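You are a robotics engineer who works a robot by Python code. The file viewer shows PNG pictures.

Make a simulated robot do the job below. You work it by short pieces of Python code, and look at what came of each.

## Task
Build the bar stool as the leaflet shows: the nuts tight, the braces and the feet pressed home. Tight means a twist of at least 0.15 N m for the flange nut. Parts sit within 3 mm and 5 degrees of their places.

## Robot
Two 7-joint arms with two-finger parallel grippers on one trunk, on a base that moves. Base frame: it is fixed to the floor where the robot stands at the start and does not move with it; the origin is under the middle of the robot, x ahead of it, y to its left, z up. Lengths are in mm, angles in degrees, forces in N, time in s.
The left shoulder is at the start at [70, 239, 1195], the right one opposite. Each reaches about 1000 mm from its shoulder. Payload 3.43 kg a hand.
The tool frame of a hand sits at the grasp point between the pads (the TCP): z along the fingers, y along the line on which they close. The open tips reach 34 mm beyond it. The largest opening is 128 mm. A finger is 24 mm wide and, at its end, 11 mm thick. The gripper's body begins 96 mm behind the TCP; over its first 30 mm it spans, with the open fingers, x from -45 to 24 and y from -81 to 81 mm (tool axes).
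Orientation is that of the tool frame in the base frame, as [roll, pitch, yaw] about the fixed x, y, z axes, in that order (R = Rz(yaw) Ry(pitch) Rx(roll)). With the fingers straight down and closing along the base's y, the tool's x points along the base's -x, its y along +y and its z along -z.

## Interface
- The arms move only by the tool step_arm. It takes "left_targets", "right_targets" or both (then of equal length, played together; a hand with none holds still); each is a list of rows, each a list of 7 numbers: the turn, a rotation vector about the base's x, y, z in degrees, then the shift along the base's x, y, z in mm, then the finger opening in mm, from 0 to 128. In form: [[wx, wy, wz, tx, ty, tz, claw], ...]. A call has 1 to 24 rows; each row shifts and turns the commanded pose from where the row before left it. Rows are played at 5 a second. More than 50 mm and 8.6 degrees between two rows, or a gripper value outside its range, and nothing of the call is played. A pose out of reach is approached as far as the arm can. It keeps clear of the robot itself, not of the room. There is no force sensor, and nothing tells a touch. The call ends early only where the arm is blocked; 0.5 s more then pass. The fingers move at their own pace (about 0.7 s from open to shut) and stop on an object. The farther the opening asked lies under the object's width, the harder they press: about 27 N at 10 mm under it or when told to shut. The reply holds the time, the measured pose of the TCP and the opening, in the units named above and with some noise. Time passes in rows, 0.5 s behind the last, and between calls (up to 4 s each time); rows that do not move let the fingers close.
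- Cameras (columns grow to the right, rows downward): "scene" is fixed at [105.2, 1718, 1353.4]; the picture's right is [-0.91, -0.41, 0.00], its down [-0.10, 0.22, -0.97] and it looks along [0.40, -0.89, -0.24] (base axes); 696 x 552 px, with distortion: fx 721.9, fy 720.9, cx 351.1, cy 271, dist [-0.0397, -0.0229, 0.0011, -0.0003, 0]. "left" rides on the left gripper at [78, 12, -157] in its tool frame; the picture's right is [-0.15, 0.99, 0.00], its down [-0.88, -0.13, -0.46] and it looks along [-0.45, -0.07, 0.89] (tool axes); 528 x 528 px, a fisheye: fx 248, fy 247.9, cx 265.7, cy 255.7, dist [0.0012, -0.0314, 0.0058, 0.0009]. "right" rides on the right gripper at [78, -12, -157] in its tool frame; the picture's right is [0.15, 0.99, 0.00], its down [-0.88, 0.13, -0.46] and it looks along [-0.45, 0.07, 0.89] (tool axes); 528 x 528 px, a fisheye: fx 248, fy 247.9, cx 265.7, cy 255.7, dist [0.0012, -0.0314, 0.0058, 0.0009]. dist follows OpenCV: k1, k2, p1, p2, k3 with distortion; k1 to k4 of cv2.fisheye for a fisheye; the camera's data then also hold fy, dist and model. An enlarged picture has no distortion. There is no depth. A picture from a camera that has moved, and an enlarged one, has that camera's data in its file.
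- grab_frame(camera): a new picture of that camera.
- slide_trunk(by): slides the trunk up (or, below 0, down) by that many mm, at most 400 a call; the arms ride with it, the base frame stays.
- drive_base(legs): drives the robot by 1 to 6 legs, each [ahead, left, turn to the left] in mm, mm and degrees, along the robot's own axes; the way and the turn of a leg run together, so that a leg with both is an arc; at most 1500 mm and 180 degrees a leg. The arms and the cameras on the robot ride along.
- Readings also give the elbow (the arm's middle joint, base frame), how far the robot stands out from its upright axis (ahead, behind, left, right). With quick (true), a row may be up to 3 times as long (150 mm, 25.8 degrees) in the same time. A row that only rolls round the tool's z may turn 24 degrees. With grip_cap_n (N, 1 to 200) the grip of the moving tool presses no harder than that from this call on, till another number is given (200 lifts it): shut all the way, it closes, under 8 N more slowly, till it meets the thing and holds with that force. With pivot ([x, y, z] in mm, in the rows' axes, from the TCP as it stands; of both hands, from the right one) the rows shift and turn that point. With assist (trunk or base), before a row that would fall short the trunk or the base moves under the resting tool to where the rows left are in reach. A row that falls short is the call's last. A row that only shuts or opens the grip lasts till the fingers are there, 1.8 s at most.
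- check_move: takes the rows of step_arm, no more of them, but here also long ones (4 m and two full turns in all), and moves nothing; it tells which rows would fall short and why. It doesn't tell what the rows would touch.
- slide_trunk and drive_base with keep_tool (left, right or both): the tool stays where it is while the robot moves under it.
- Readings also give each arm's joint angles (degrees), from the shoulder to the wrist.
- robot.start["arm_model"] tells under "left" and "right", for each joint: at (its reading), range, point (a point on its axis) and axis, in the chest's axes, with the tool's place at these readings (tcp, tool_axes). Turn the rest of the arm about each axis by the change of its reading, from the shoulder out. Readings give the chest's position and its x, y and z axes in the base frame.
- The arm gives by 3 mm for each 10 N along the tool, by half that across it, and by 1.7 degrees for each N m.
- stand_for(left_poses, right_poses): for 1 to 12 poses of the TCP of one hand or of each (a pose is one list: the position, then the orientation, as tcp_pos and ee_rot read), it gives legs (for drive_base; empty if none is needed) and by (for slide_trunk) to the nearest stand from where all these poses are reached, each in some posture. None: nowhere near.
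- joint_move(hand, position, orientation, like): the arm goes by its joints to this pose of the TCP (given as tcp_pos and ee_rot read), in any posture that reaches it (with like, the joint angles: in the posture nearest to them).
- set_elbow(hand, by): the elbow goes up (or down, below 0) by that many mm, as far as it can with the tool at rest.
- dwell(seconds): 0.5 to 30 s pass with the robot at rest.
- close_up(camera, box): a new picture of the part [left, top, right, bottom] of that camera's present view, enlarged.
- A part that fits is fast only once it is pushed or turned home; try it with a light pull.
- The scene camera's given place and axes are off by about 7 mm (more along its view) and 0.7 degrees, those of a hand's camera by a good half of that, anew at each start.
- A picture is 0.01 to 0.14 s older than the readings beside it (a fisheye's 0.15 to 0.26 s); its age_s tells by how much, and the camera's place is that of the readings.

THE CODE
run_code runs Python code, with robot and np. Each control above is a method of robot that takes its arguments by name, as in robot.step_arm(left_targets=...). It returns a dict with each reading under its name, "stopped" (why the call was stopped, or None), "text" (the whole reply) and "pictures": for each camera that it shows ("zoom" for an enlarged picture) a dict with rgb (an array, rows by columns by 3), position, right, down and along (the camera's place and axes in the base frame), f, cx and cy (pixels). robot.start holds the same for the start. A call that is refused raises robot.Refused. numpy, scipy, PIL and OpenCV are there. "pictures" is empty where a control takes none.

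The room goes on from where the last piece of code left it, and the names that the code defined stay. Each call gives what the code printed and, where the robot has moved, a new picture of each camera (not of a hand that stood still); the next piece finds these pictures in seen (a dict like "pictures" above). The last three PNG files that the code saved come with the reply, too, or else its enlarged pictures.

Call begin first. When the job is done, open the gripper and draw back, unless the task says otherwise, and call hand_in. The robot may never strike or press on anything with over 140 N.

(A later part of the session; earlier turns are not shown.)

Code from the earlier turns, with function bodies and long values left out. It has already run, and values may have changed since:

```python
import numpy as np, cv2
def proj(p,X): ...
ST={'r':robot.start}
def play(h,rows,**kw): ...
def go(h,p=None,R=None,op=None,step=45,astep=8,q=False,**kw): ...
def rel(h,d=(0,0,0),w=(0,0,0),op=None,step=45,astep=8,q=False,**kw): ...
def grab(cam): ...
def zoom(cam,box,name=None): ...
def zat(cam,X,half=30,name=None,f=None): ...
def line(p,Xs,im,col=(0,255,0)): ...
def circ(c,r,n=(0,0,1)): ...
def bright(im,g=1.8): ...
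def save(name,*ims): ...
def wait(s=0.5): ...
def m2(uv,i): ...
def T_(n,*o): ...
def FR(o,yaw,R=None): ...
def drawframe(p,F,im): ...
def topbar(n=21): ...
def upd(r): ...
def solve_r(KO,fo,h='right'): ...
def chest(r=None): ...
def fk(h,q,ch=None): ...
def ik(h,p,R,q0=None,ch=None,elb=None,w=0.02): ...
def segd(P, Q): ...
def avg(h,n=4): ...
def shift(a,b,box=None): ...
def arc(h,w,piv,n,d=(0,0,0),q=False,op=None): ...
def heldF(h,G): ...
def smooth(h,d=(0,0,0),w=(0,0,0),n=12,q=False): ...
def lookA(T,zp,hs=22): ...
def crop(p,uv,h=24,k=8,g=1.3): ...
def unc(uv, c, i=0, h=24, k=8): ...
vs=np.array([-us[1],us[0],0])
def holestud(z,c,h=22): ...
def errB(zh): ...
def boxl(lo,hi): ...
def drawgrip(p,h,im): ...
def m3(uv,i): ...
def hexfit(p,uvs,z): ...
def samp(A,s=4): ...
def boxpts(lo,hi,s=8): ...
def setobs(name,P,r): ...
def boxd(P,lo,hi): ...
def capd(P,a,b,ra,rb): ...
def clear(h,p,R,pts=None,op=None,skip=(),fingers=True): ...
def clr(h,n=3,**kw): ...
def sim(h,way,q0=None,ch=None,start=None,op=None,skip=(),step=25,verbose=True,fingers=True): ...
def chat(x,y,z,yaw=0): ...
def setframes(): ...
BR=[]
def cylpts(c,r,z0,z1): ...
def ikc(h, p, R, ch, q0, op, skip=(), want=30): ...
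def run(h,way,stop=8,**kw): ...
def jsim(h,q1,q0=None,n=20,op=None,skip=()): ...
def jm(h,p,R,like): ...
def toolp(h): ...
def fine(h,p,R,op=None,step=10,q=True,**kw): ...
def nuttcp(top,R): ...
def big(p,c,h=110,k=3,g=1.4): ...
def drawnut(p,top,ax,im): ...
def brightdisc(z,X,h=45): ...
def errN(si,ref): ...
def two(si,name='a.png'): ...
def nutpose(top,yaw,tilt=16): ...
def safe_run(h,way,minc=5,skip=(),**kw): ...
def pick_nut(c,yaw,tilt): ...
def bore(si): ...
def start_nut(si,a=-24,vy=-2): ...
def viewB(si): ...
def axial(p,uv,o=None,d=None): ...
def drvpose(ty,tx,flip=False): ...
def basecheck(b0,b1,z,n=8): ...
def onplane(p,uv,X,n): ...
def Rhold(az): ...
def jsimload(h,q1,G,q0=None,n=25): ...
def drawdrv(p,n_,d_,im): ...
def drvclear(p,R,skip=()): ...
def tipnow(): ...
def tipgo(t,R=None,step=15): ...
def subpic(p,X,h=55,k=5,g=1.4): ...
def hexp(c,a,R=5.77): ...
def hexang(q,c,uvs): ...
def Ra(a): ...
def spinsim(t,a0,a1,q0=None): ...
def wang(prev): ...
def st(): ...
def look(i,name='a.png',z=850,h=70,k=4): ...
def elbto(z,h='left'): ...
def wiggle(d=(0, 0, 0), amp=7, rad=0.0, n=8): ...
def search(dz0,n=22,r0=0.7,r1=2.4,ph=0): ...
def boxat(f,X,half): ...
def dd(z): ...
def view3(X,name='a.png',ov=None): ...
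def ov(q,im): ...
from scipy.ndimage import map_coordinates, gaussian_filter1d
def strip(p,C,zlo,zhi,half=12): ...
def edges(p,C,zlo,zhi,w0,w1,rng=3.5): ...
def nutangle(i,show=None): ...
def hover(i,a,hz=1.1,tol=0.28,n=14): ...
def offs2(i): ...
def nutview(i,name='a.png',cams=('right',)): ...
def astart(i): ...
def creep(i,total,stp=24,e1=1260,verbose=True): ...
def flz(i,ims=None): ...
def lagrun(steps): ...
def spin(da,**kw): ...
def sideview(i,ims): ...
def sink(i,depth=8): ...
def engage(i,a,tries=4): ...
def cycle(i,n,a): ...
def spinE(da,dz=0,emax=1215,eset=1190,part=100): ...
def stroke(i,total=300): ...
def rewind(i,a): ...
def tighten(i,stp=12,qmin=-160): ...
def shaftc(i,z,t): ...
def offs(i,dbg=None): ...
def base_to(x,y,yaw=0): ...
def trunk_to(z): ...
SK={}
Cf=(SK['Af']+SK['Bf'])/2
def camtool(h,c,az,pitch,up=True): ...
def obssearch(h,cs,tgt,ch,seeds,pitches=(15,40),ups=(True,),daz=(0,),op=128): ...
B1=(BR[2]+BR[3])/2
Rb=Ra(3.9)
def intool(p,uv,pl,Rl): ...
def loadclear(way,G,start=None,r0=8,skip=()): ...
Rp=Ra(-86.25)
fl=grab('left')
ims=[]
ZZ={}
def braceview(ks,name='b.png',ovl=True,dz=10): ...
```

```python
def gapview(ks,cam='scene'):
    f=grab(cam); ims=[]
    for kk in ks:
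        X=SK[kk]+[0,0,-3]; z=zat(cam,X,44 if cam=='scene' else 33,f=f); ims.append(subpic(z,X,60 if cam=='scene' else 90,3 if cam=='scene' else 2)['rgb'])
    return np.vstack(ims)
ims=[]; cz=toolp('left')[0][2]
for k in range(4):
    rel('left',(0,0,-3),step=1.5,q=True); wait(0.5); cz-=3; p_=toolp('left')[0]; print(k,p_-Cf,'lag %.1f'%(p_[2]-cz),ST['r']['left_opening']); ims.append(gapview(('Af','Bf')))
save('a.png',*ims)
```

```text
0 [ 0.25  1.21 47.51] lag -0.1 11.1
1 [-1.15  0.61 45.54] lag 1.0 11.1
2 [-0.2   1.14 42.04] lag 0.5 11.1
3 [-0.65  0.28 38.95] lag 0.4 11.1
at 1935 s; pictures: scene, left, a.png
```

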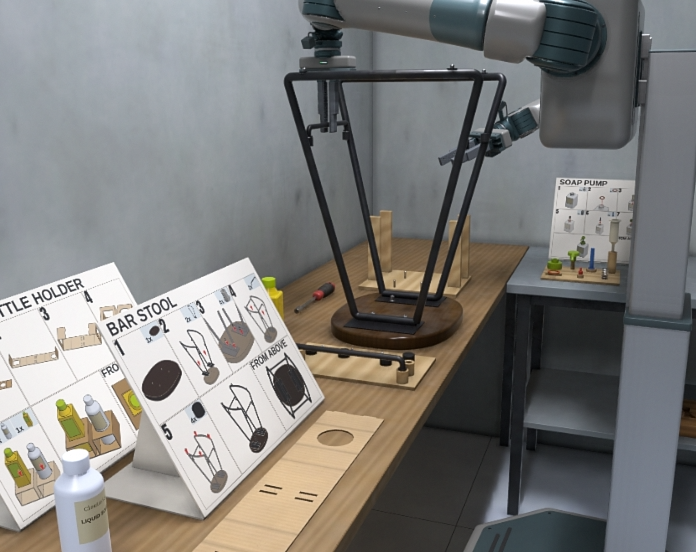

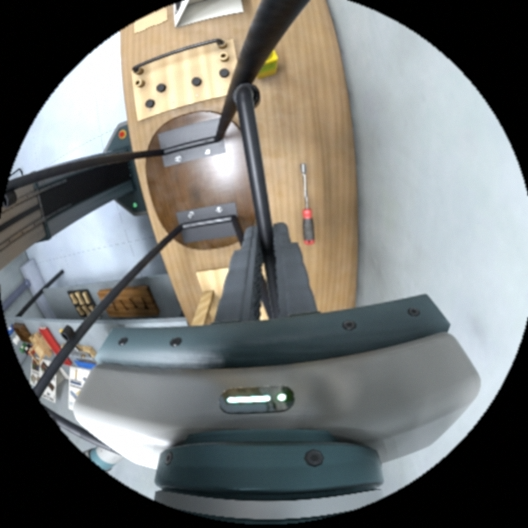

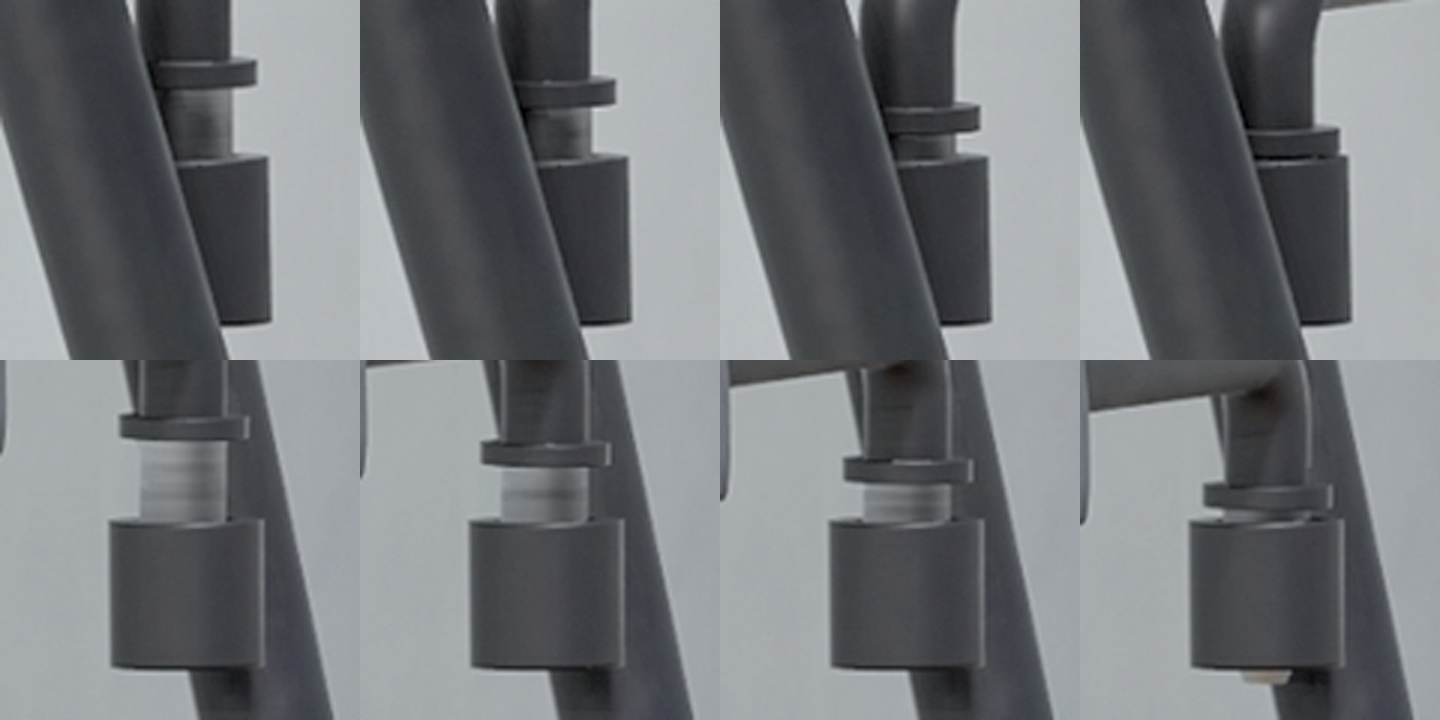

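```python
ims=[]
for k in range(4):
    rel('left',(0,0,-2),step=1,q=True); wait(0.5); cz-=2; p_=toolp('left')[0]; print(k,p_-Cf,'lag %.1f'%(p_[2]-cz),ST['r']['left_opening']); ims.append(gapview(('Af','Bf')))
save('a.png',*ims)
```

```text
0 [ 0.04  0.95 38.79] lag 2.2 11.1
1 [-0.14  1.05 37.96] lag 3.4 11.1
2 [-0.16  1.06 37.95] lag 5.4 11.1
3 [ 0.01  0.87 38.14] lag 7.6 11.1
at 1939 s; pictures: scene, a.png
```

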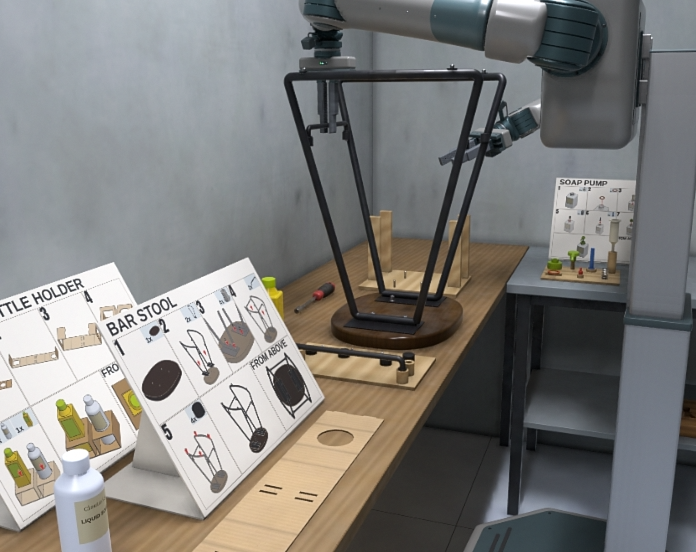

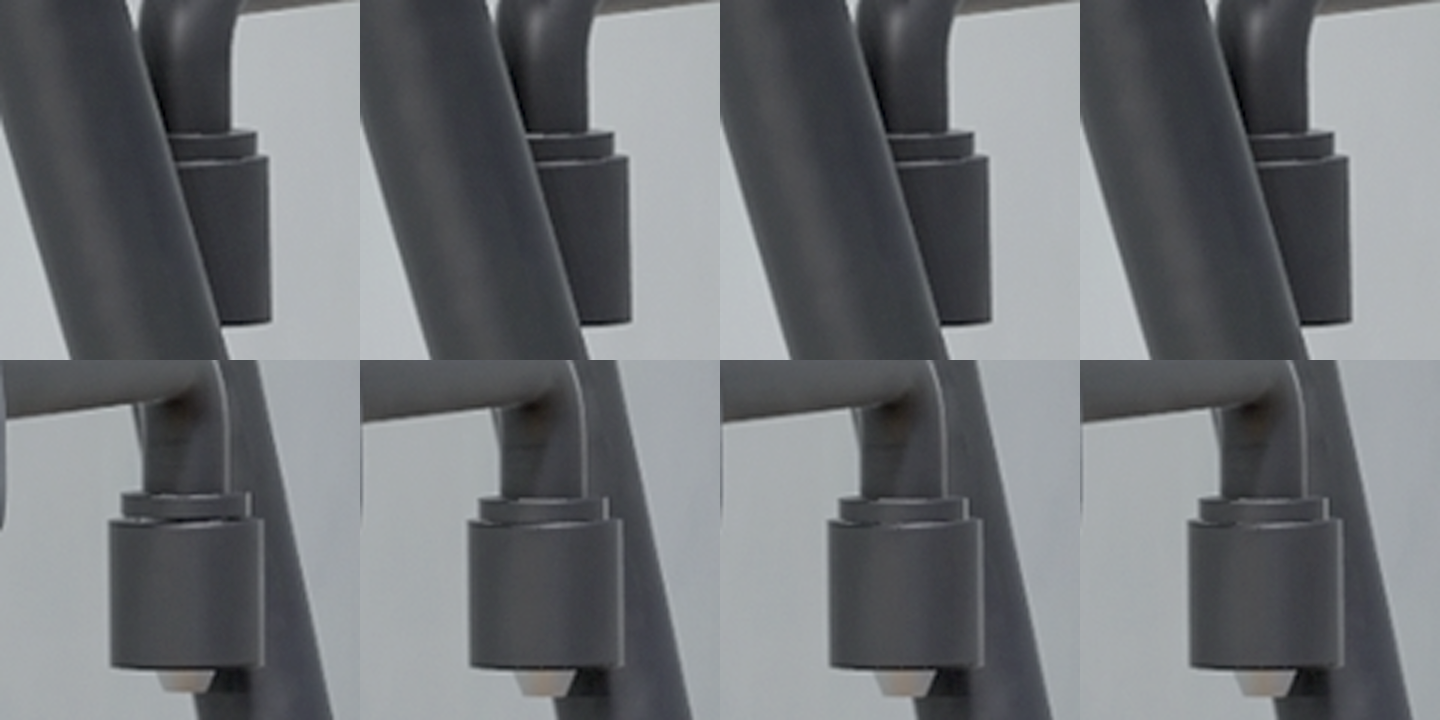

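```python
ims=[]
for d in (7.5,1.5,1.5):
    rel('left',(0,0,d),step=1.5,q=True); wait(0.5); cz+=d; p_=toolp('left')[0]; print(d,p_-Cf,'lag %.1f'%(p_[2]-cz),ST['r']['left_opening']); ims.append(gapview(('Af','Bf')))
save('a.png',*ims)
```

```text
7.5 [ 0.02  0.92 38.14] lag 0.1 11.1
1.5 [ 0.04  0.83 38.14] lag -1.4 11.1
1.5 [ 0.09  1.03 41.02] lag -0.0 11.1
at 1943 s; pictures: scene, left, a.png
```

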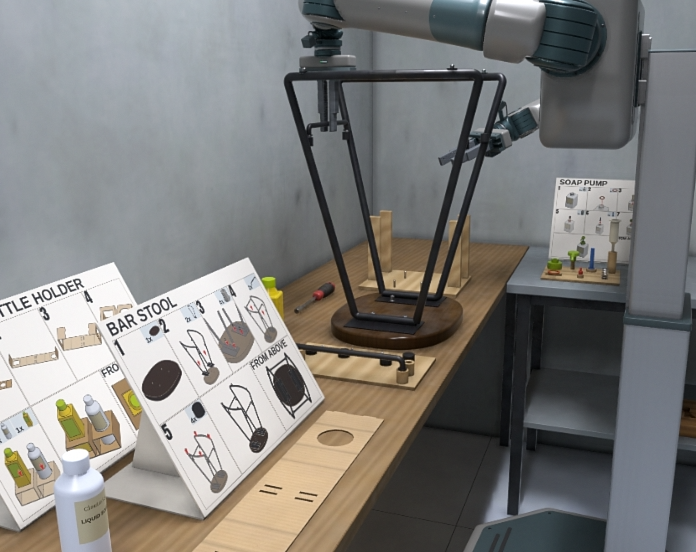

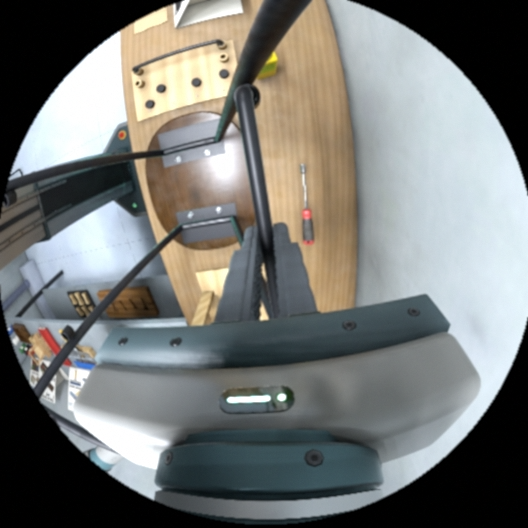

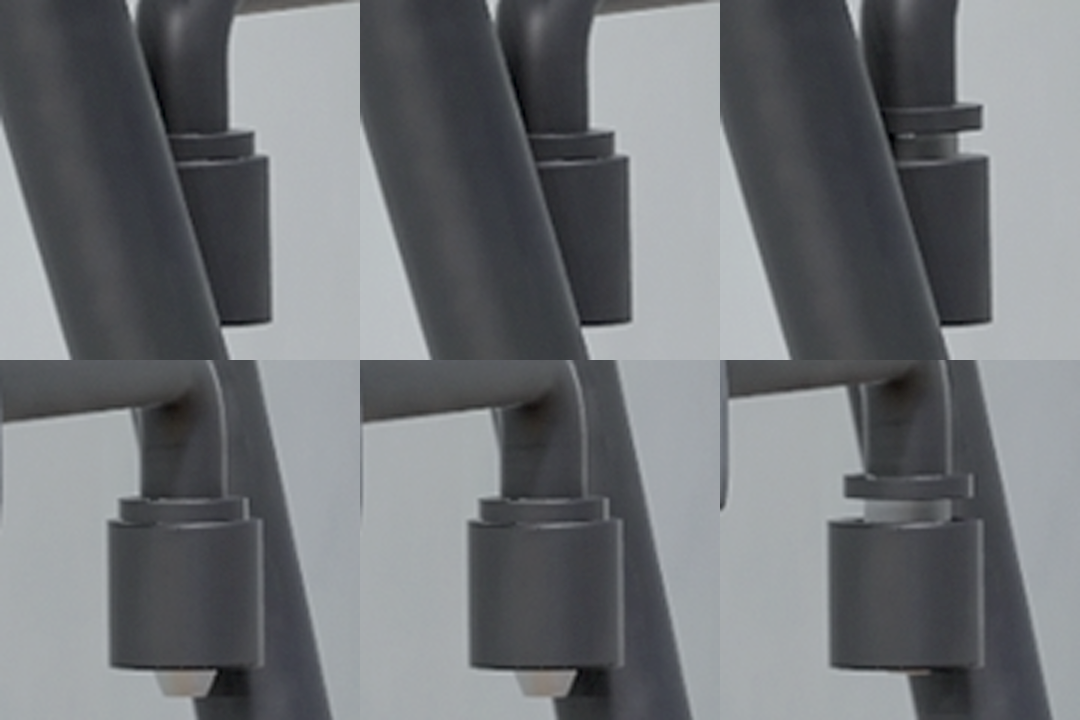

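```python
def gaps(ks):
    # collar-top height above socket top, from the scene camera
    f=grab('scene'); out=[]
    for kk in ks:
        z=zat('scene',SK[kk],44,f=f); v=SK[kk][:2]-z['position'][:2]; v/=np.linalg.norm(v); e=np.array([v[1],-v[0]])
        s=7.3 if kk[0]=='A' else -7.3; zz=np.arange(-2,16,0.05)
        if kk=='Bn': s=-7.3
        X=np.array([np.r_[SK[kk][:2]+e*s,SK[kk][2]+h] for h in zz]); uv=proj(z,X); g=z['rgb'].astype(float).mean(2); I=map_coordinates(g,[uv[:,1],uv[:,0]],order=1)
        d=gaussian_filter1d(I,4,order=1); out.append(round(float(zz[np.where(d>0.5*d.max())[0][-1]]),2))
    return out
def zstep(d,C,ks,show=True):
    global cz
    rel('left',(0,0,d),step=1.5,q=True); wait(0.5); cz+=d; p_=toolp('left')[0]
    if show: print('cmd %.1f'%(cz-C[2]),'z %.2f'%(p_[2]-C[2]),'lag %.1f'%(p_[2]-cz),gaps(ks),ST['r']['left_opening'])
KF=('Af','Bf')
for d in (-1,-1,-0.6,-0.6,-0.6): zstep(d,Cf,KF)
print('up')
for d in (0.5,)*7: zstep(d,Cf,KF)
```

```text
cmd 40.1 z 41.02 lag 1.0 [6.8, 6.55] 11.1
cmd 39.1 z 40.10 lag 1.0 [5.8, 6.1] 11.1
cmd 38.5 z 40.13 lag 1.7 [4.9, 4.9] 11.1
cmd 37.9 z 38.53 lag 0.7 [3.55, 3.35] 11.1
cmd 37.3 z 38.53 lag 1.3 [3.6, 3.35] 11.1
up
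cmd 37.8 z 38.62 lag 0.9 [3.75, 3.45] 11.1
cmd 38.3 z 38.78 lag 0.5 [3.9, 3.65] 11.1
cmd 38.8 z 39.03 lag 0.3 [4.05, 3.85] 11.1
cmd 39.3 z 39.17 lag -0.1 [5.3, 5.1] 11.1
cmd 39.8 z 39.18 lag -0.6 [5.25, 5.1] 11.1
cmd 40.3 z 40.80 lag 0.5 [6.15, 6.3] 11.1
cmd 40.8 z 40.75 lag -0.0 [6.1, 6.25] 11.1
at 1954 s; pictures: scene, 4488_zoom.png, 4493_zoom.png, 4494_zoom.png
```

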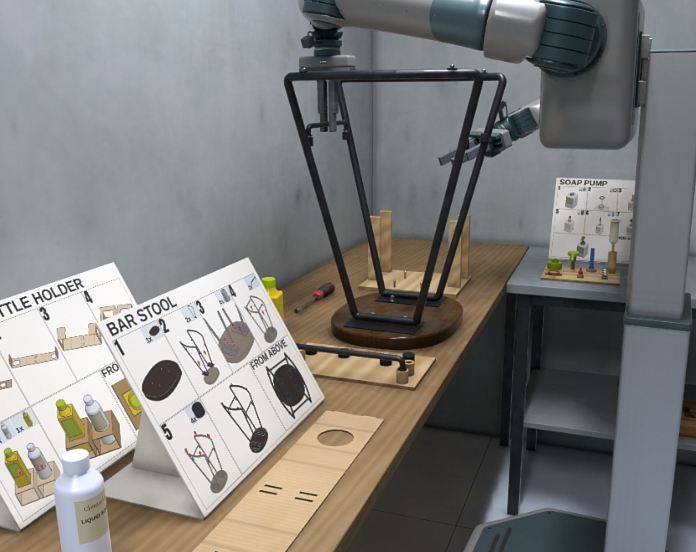

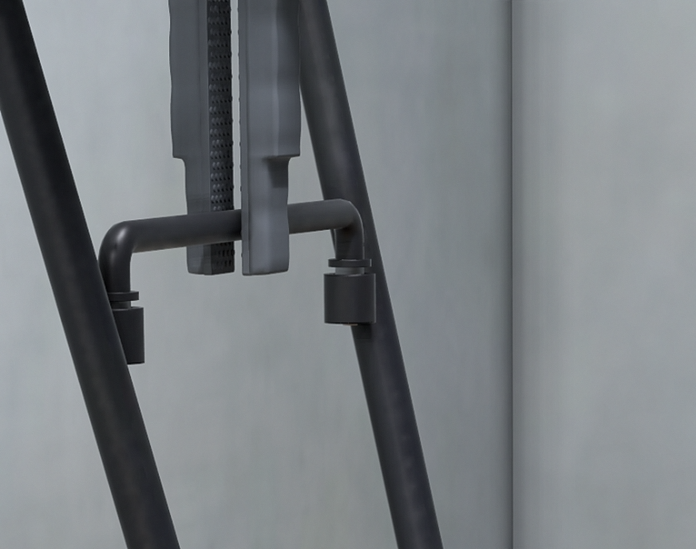

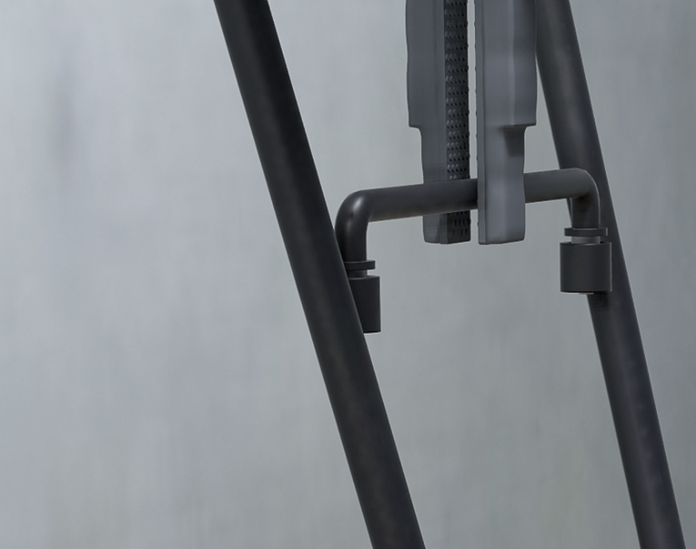

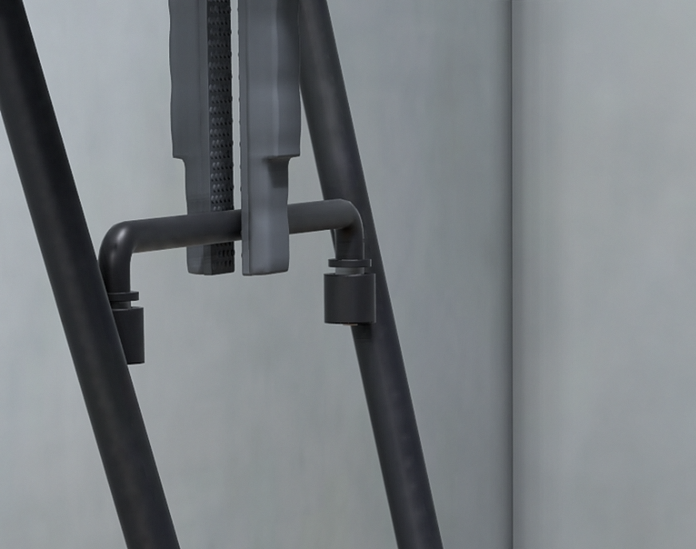

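```python
for d in (-3.3,-1,-1,-1,-2,-2,-2,-2): zstep(d,Cf,KF)
g1=gapview(KF)
print('up')
for d in (10,1,0.7,0.7,0.5,0.5,0.5,0.5,0.5): zstep(d,Cf,KF)
save('a.png',g1,gapview(KF))
```

```text
cmd 37.5 z 37.45 lag -0.0 [3.5, 3.4] 11.1
cmd 36.5 z 37.45 lag 1.0 [3.5, 3.4] 11.1
cmd 35.5 z 37.45 lag 2.0 [3.5, 3.4] 11.1
cmd 34.5 z 37.44 lag 3.0 [3.5, 3.4] 11.1
cmd 32.5 z 37.28 lag 4.8 [3.5, 3.45] 11.1
cmd 30.5 z 37.23 lag 6.8 [3.45, 3.35] 11.1
cmd 28.5 z 37.12 lag 8.7 [3.45, 3.35] 11.1
cmd 26.5 z 36.93 lag 10.5 [3.45, 3.35] 11.2
up
cmd 36.5 z 37.41 lag 1.0 [3.45, 3.35] 11.5
cmd 37.5 z 37.41 lag -0.0 [3.45, 3.35] 11.5
cmd 38.2 z 38.22 lag 0.1 [5.1, 3.8] 11.5
cmd 38.9 z 38.27 lag -0.6 [5.15, 3.85] 11.5
cmd 39.4 z 38.67 lag -0.7 [5.15, 3.9] 11.5
cmd 39.9 z 39.06 lag -0.8 [5.55, 4.45] 11.5
cmd 40.4 z 39.48 lag -0.9 [6.2, 5.05] 11.5
cmd 40.9 z 41.55 lag 0.7 [7.95, 6.95] 11.5
cmd 41.4 z 41.55 lag 0.2 [7.95, 7.0] 11.5
at 1971 s; pictures: scene, a.png
```

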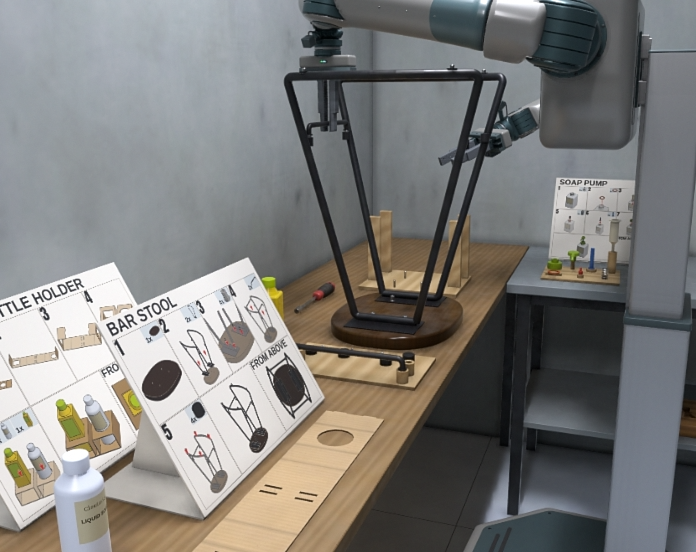

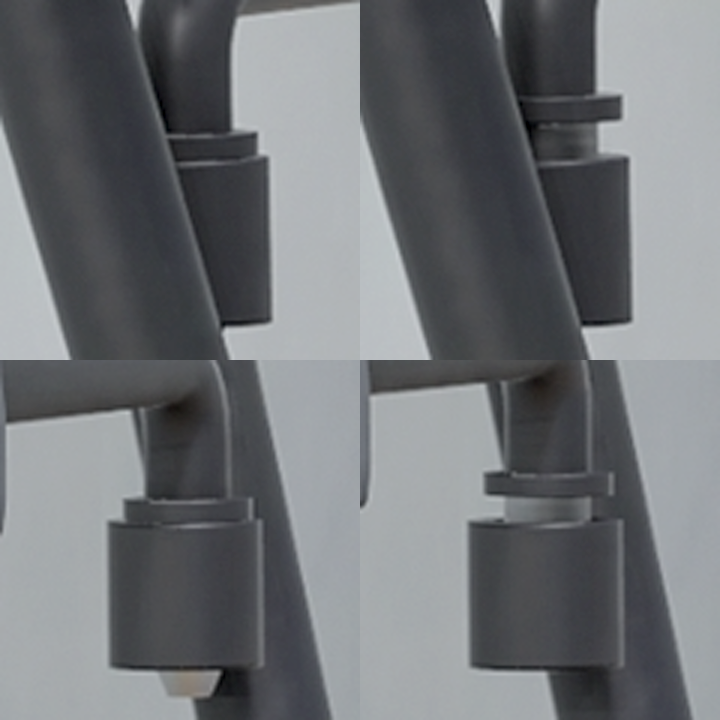

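```python
for d in (-3,-1.8): zstep(d,Cf,KF)
play('left',[[0,0,0,0,0,0,30.]]); wait(0.5); rel('left',(0,0,40),step=10); wait(0.5)
V=braceview(KF,'b.png',ovl=False,dz=-3)
z=zoom('scene',[235,275,295,365]); save('a.png',bright(z['rgb'],1.1))
```

```text
cmd 38.4 z 38.62 lag 0.3 [5.2, 4.45] 11.5
cmd 36.6 z 37.48 lag 0.9 [3.95, 3.65] 11.5
left [ 900.8  120.1 1340.2] [179.7   0.3  93.8] op 30.1 q [104.5   5.9 -94.   73.  104.2 -91.4 -19.5] elb [ 732.   421.3 1560.5] t 1977.1
at 1978 s; pictures: scene, left, b.png, a.png
```

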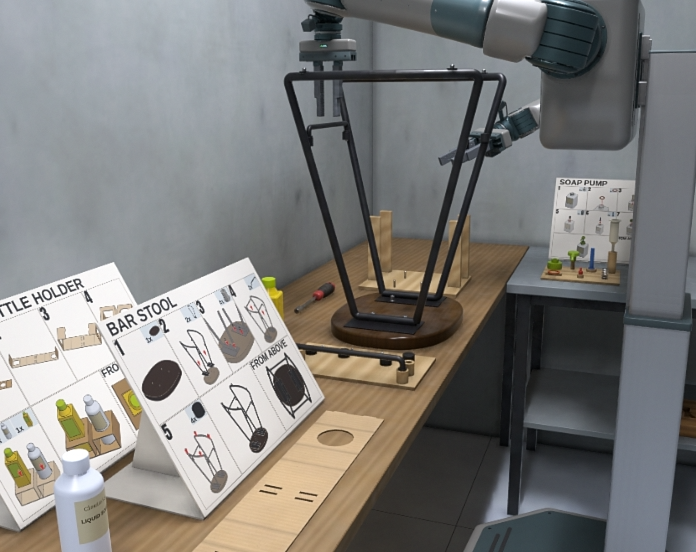

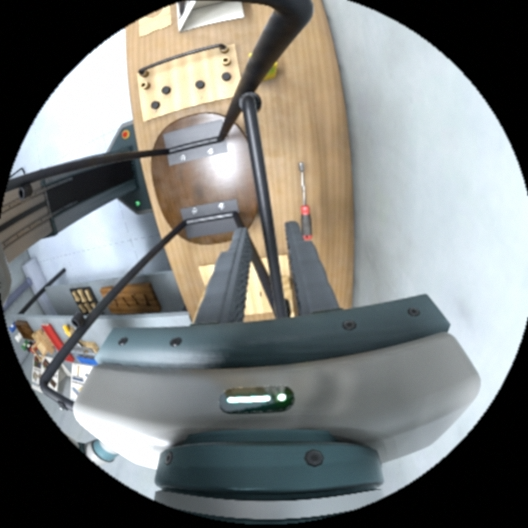

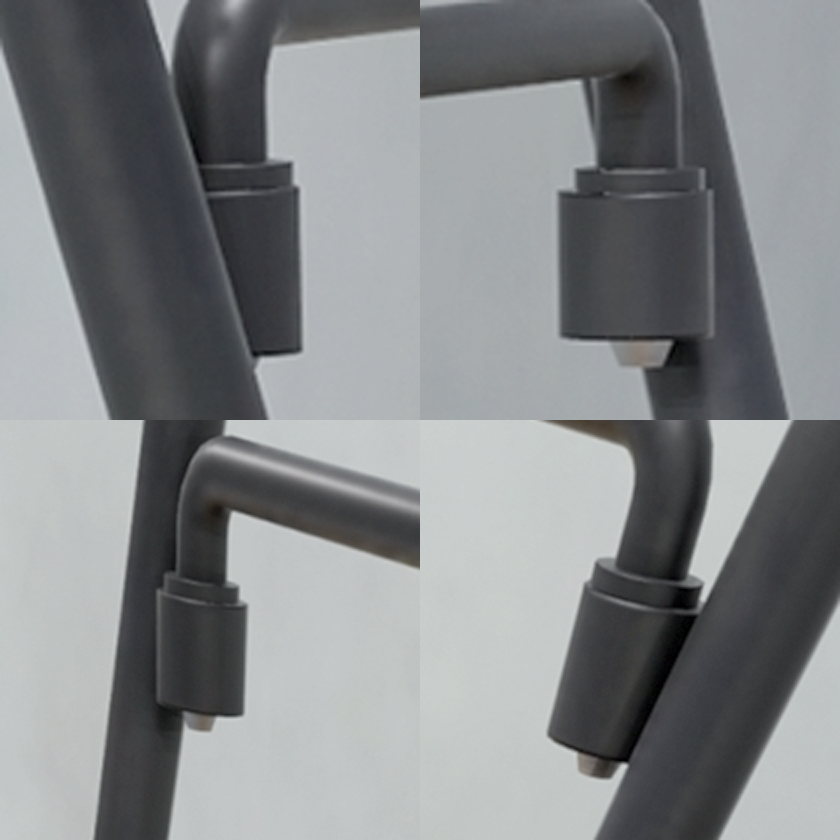

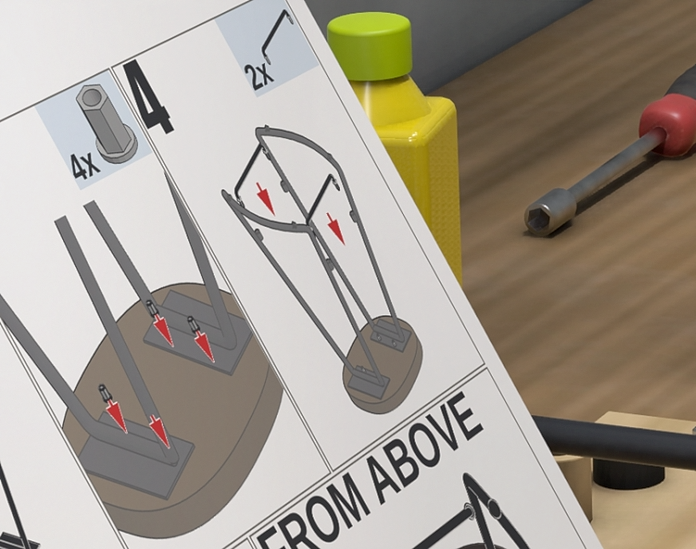

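```python
def pressat(X,R,ks,ztouch,maxlag,stp=2.0,name='a.png'):
    global cz
    go('left',np.r_[X[:2],ztouch+14],R,op=0,step=25,q=True); wait(0.5); fine('left',np.r_[X[:2],ztouch+4],R,step=5); print(clr('left'))
    cz=toolp('left')[0][2]; g0=gaps(ks); ims=[gapview(ks)]; C=np.r_[X[:2],ztouch]
    while True:
        rel('left',(0,0,-stp),step=1.5,q=True); wait(0.5); cz-=stp; p_=toolp('left')[0]; g=gaps(ks); lag=p_[2]-cz
        print(p_-C,'lag %.1f'%lag,g,ST['r']['left_opening'])
        if lag>maxlag or cz<ztouch-maxlag-5 or np.abs(np.array(g)-g0).max()>0.6: break
    ims.append(gapview(ks)); rel('left',(0,0,ztouch+12-cz),step=3,q=True); wait(0.5); ims.append(gapview(ks)); print('after',gaps(ks)); save(name,*ims)
play('left',[[0,0,0,0,0,0,0.]])
pressat(SK['Af']-vs*24+[0,0,0],Rp,KF,1325,13)
```

```text
[(23.4, 'tip-1', 'Asock'), (23.4, 'tip1', 'Asock'), (23.7, 'tip1', 'Atube')]
[ 0.44 -0.42  1.19] lag -1.1 [3.6, 3.35] 0.0
[0.05 0.09 0.84] lag 0.5 [3.4, 3.35] 0.0
[-0.4  -0.23  1.02] lag 2.7 [3.4, 3.4] 0.0
[-0.06  0.13  1.21] lag 4.9 [3.35, 3.45] 0.0
[-0.14  0.13  1.23] lag 6.9 [3.35, 3.45] 0.0
[-0.09  0.12  1.13] lag 8.8 [3.35, 3.45] 0.0
[-0.13  0.1   1.12] lag 10.8 [3.35, 3.45] 0.0
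[-0.86 -0.13  1.17] lag 12.8 [3.35, 3.45] 0.0
[-0.88 -0.23  1.1 ] lag 14.8 [3.35, 3.45] 0.0
after [3.45, 3.35]
at 1994 s; pictures: scene, left, a.png
```

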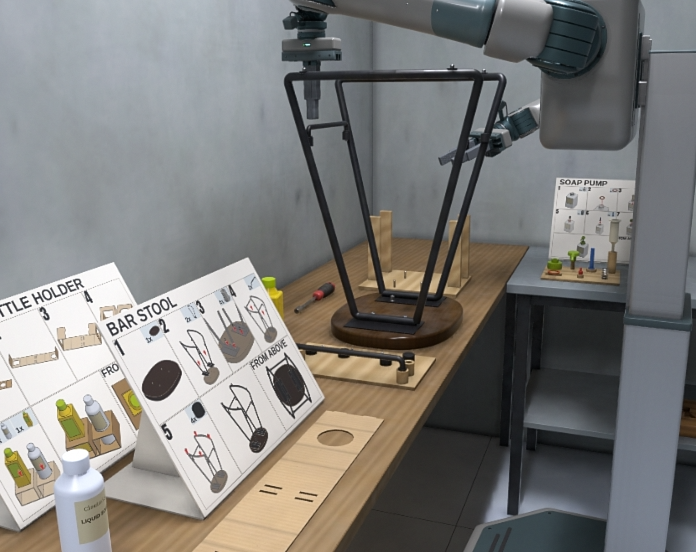

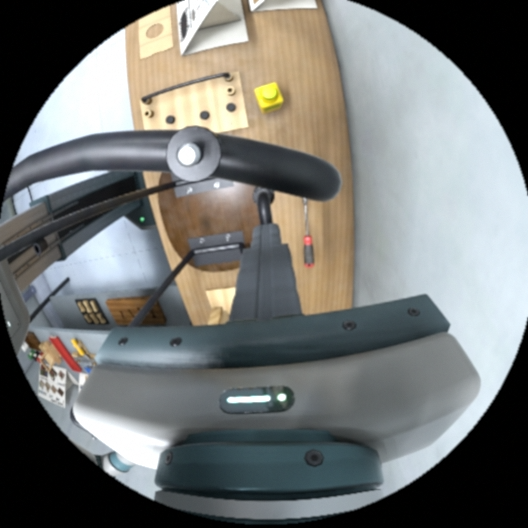

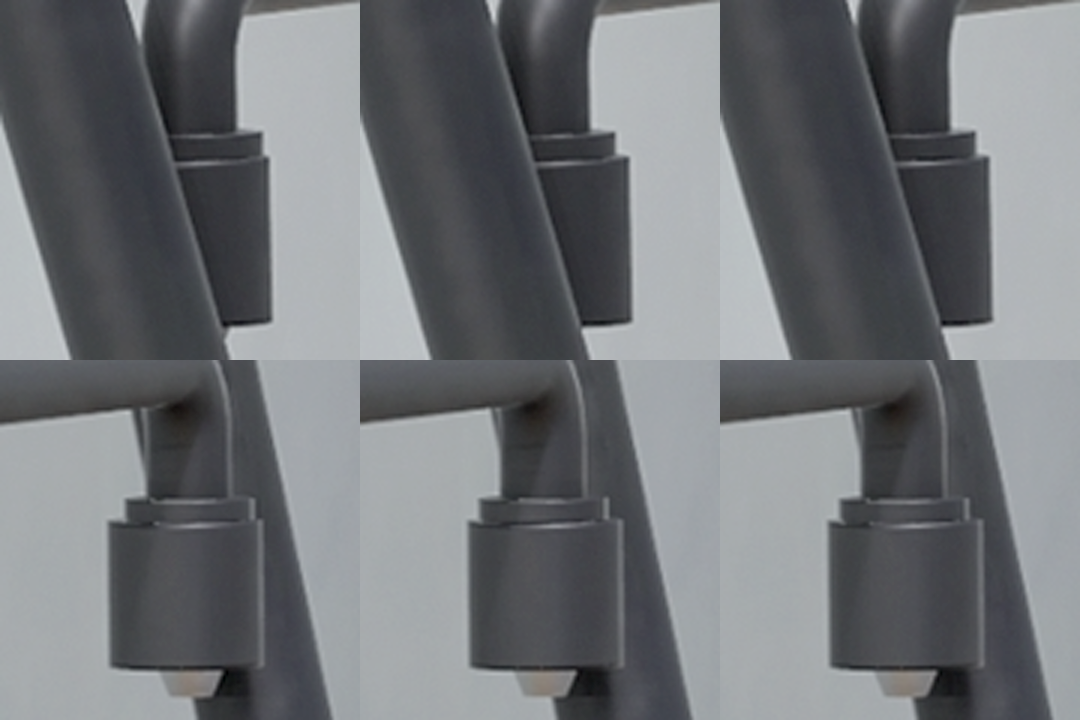

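```python
rel('left',(0,0,8),q=True)
pressat(SK['Bf']+vs*24,Rp,KF,1326,12)
```

```text
[(24.9, 'bump', 'Btube'), (24.9, 'tip-1', 'Bsock'), (24.9, 'tip1', 'Bsock')]
[1.2  0.78 4.18] lag 1.3 [3.45, 3.35] 0.0
[0.85 1.85 0.42] lag -0.4 [3.5, 3.35] 0.0
[0.99 1.41 0.34] lag 1.5 [3.5, 3.35] 0.0
[0.95 1.41 0.29] lag 3.4 [3.5, 3.3] 0.0
[0.77 1.5  0.06] lag 5.2 [3.5, 3.3] 0.0
[0.71 1.51 0.07] lag 7.2 [3.5, 3.3] 0.0
[ 0.29  1.74 -0.07] lag 9.1 [3.5, 3.3] 0.0
[ 0.28  1.73 -0.06] lag 11.1 [3.45, 3.3] 0.0
[ 0.3   1.64 -0.65] lag 12.5 [3.5, 3.3] 0.0
after [3.45, 3.35]
at 2012 s; pictures: scene, left, a.png
```

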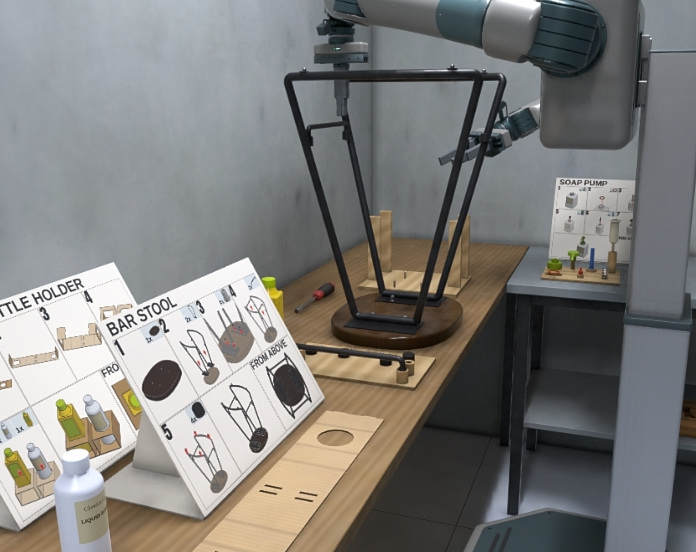

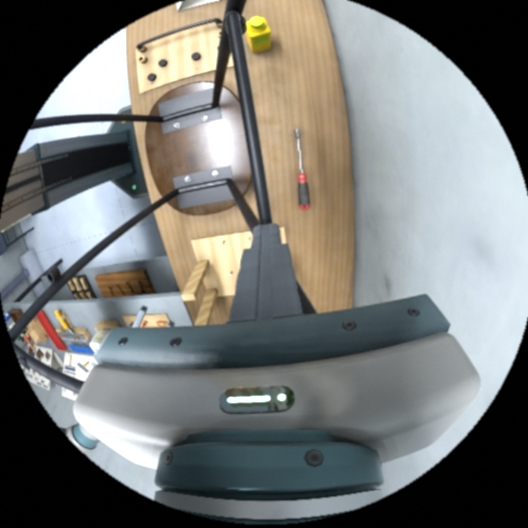

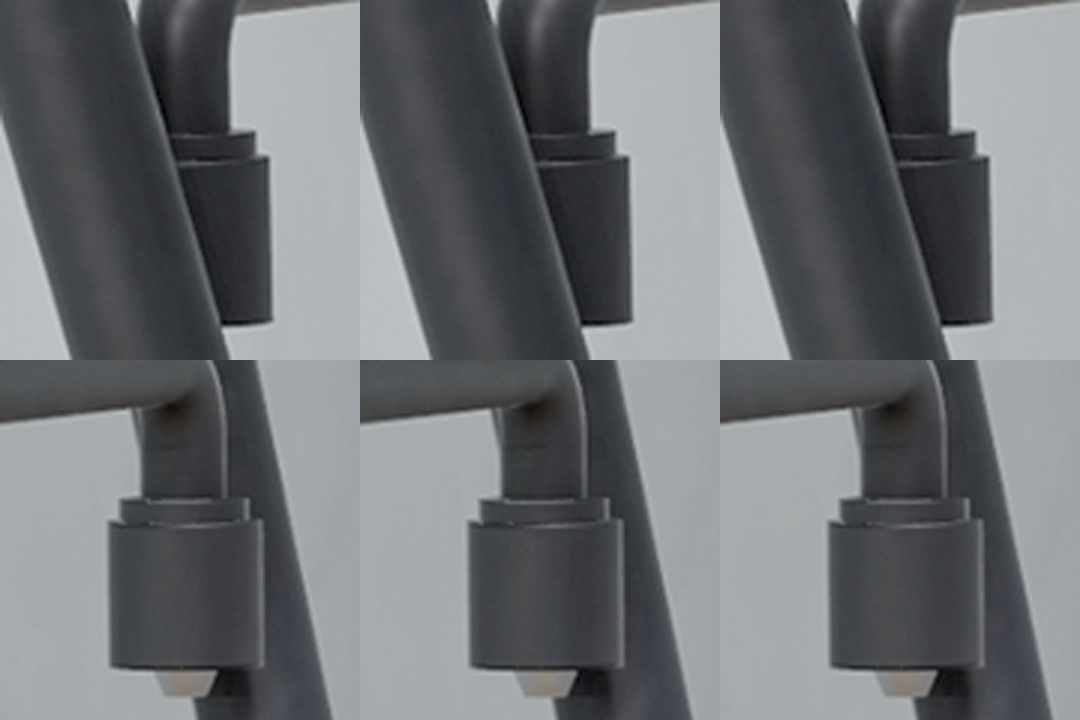

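```python
def lat(ks):
    f=grab('scene'); out=[]
    for kk in ks:
        z=zat('scene',SK[kk],44,f=f); s,e,I=strip(z,SK[kk],SK[kk][2]+6,SK[kk][2]+10,half=12); g=gaussian_filter1d(I.mean((0,2)),1.5,order=1)
        if kk[0]=='A': m=(s>3.5)&(s<8.5); w=np.clip(g[m],0,None)**4
        else: m=(s>-8.5)&(s<-3.5); w=np.abs(g[m])**4
        out.append(round(float((s[m]*w).sum()/w.sum()),2))
    return out
rel('left',(0,0,8),q=True); go('left',Cf+[0,0.9,78],Rp,op=30,step=25,q=True); wait(0.5); fine('left',Cf+[0,0.9,39],Rp,step=8,q=False)
print(lat(KF),gaps(KF)); play('left',[[0,0,0,0,0,0,16.]]); play('left',[[0,0,0,0,0,0,0.]]); wait(0.8); print('closed',lat(KF),gaps(KF),toolp('left')[0]-Cf)
cz=toolp('left')[0][2]; ims=[gapview(KF)]
for d in (0.6,0.6,0.5): zstep(d,Cf,KF); print(lat(KF))
ims.append(gapview(KF)); save('a.png',*ims)
```

```text
fine err [ 0.23 -1.05  0.11] [ 0.11 -0.17 -0.12]
[5.93, -5.37] [3.45, 3.35]
closed [5.92, -5.37] [3.45, 3.4] [ 0.1   0.73 39.62]
cmd 40.2 z 39.62 lag -0.6 [3.45, 3.3] 11.3
[5.91, -5.38]
cmd 40.8 z 39.62 lag -1.2 [3.45, 3.4] 11.3
[5.91, -5.38]
cmd 41.3 z 39.62 lag -1.7 [3.45, 3.4] 11.3
[5.89, -5.4]
at 2021 s; pictures: scene, left, a.png
```

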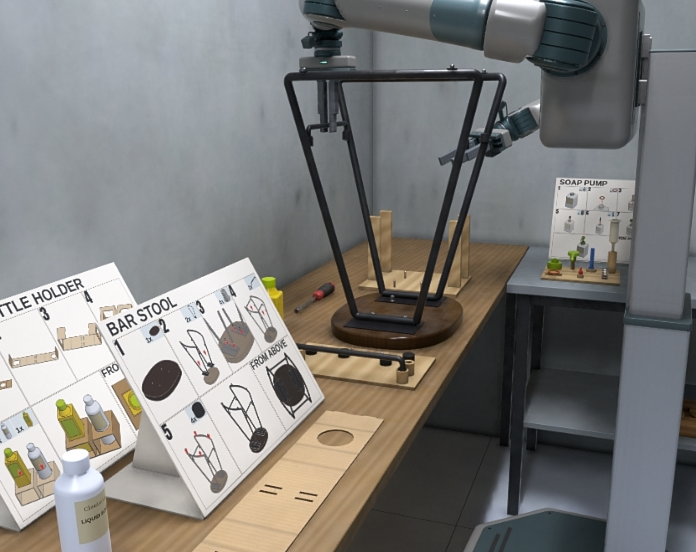

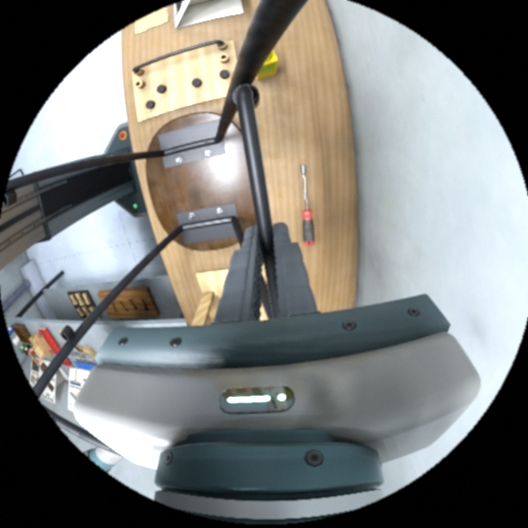

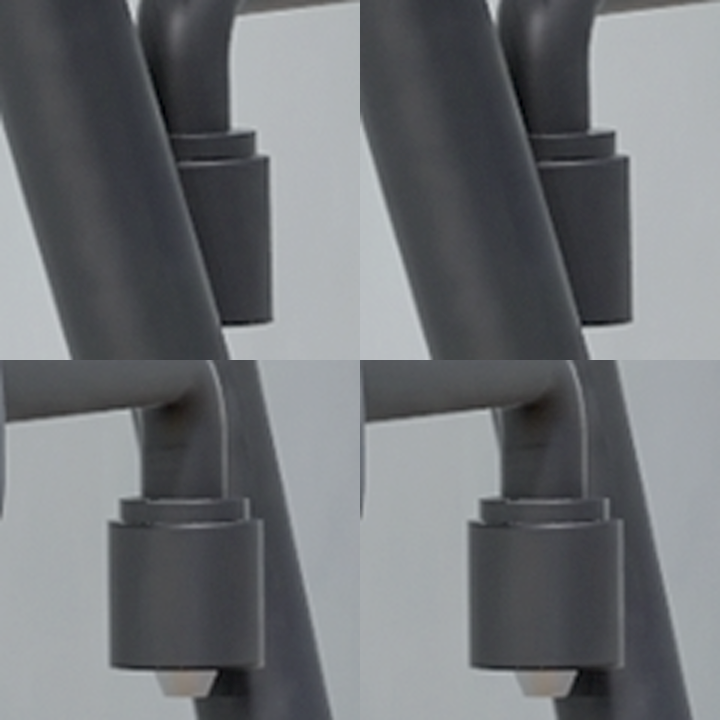

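```python
for d in (0.5,)*6:
    zstep(d,Cf,KF); print(lat(KF))
    if max(gaps(KF))>3.9: break
save('a.png',gapview(KF))
```

```text
cmd 41.8 z 39.62 lag -2.2 [3.45, 3.35] 11.3
[5.89, -5.41]
cmd 42.3 z 39.62 lag -2.7 [3.45, 3.35] 11.3
[5.88, -5.41]
cmd 42.8 z 39.62 lag -3.2 [3.45, 3.35] 11.3
[5.88, -5.41]
cmd 43.3 z 39.62 lag -3.7 [3.45, 3.35] 11.3
[5.88, -5.42]
cmd 43.8 z 39.62 lag -4.2 [3.5, 3.35] 11.3
[5.87, -5.43]
cmd 44.3 z 39.47 lag -4.8 [3.5, 3.35] 11.3
[5.86, -5.43]
at 2026 s; pictures: scene, a.png
```

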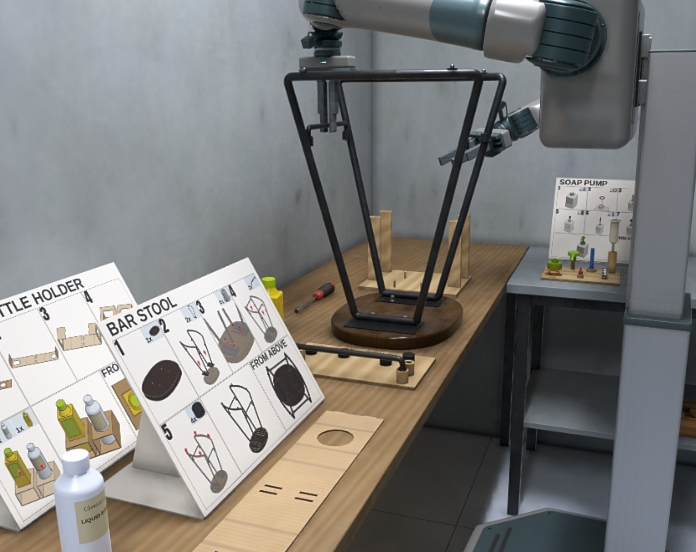

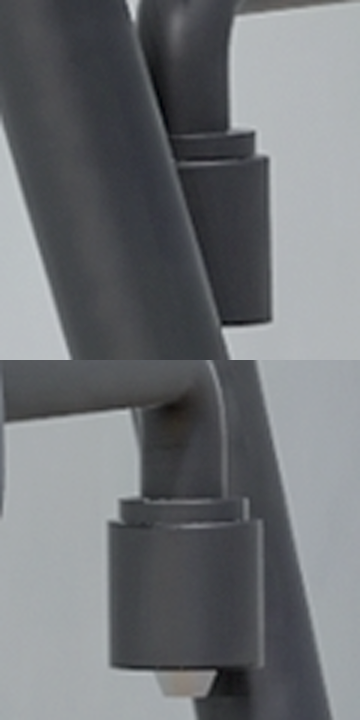

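```python
rel('left',(0,0,-4.7),step=2,q=True); play('left',[[0,0,0,0,0,0,34.]]); wait(0.5); rel('left',(0,0,50),step=15,q=True); print(gaps(KF),lat(KF))
setobs('braceF',samp([SK['Af'],SK['Af']+[0,0,21],SK['Bf']+[0,0,21],SK['Bf']]),7)
B1[2]=852
wR=[([860,120,1470],Rp),([800,200,1500],Ra(-60)),([760,330,1500],Ra(-20)),([720,500,1420],Rb),([700,520,1200],Rb),(B1+[0,0,110],Rb)]
ok=safe_run('left',wR,step=35,op=30); wait(0.5)
fl=grab('left'); ims=[]
for X in (BR[2],BR[3]):
    z=zat('left',np.r_[X[:2],840],45,f=fl); im=bright(z['rgb'],1.2)
    line(z,[np.r_[BR[2][:2],855.5],np.r_[BR[3][:2],855.5]],im); line(z,circ(np.r_[X[:2],833],12),im); ims.append(im)
save('a.png',*ims)
```

```text
[3.45, 3.35] [5.86, -5.43]
[ 860.  120. 1470.] err 0.0 (51.1, 'tip1', 'braceF') q [ 114.    5.  -89.   71.  111. -101.  -18.] elb [ 708.  413. 1632.]
[ 800.  200. 1500.] err 0.0 (94.9, 'tip1', 'Atube') q [120.  18. -90.  89. 118. -99.  13.] elb [ 677.  507. 1666.]
[ 760.  330. 1500.] err 0.0 (58.5, 'tip-1', 'Atube') q [126.  36. -96. 104. 122. -98.  48.] elb [ 612.  628. 1675.]
[ 720.  500. 1420.] err 0.0 (49.3, 'tip-1', 'Atube') q [ 127.   60. -104.  117.  114.  -98.   60.] elb [ 512.  760. 1597.]
[ 700.  520. 1200.] err 0.0 (124.6, 'body', 'Atube') q [ 107.   67. -115.  128.   90.  -78.   63.] elb [ 504.  787. 1504.]
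[697.5  480.81 962.  ] err 0.0 (69.0, 'tip-1', 'brace1') q [  80.   53. -123.  116.   63.  -57.   76.] elb [ 584.  733. 1393.]
at [ 859.3  121.6 1470.3] q [ 114.    6.  -88.   72.  112. -101.  -17.] elb [ 710.  422. 1631.] [(125.2, 'upper', 'Apin'), (131.1, 'upper', 'Atube')]
at [ 801.4  199.2 1499.9] q [120.  18. -90.  89. 119. -99.  14.] elb [ 678.  511. 1666.] [(95.2, 'tip1', 'Atube'), (96.7, 'tip1', 'Apin')]
at [ 759.1  329.6 1500.2] q [126.  36. -95. 104. 123. -98.  50.] elb [ 615.  631. 1673.] [(58.8, 'tip-1', 'Atube'), (65.0, 'tip1', 'Atube')]
at [ 719.9  502.9 1420.3] q [ 127.   60. -103.  118.  115.  -98.   61.] elb [ 514.  764. 1597.] [(151.3, 'fin-1', 'Atube'), (156.9, 'tip-1', 'Atube')]
at [ 699.9  518.4 1197.8] q [ 107.   67. -115.  129.   89.  -79.   65.] elb [ 509.  793. 1503.] [(141.8, 'body', 'Atube'), (151.9, 'wrist', 'Atube')]
at [699.3 482.7 965.4] q [  81.   53. -123.  117.   63.  -58.   77.] elb [ 589.  736. 1394.] [(72.0, 'tip-1', 'brace1'), (72.7, 'tip1', 'brace1')]
at 2042 s; pictures: scene, left, a.png
```

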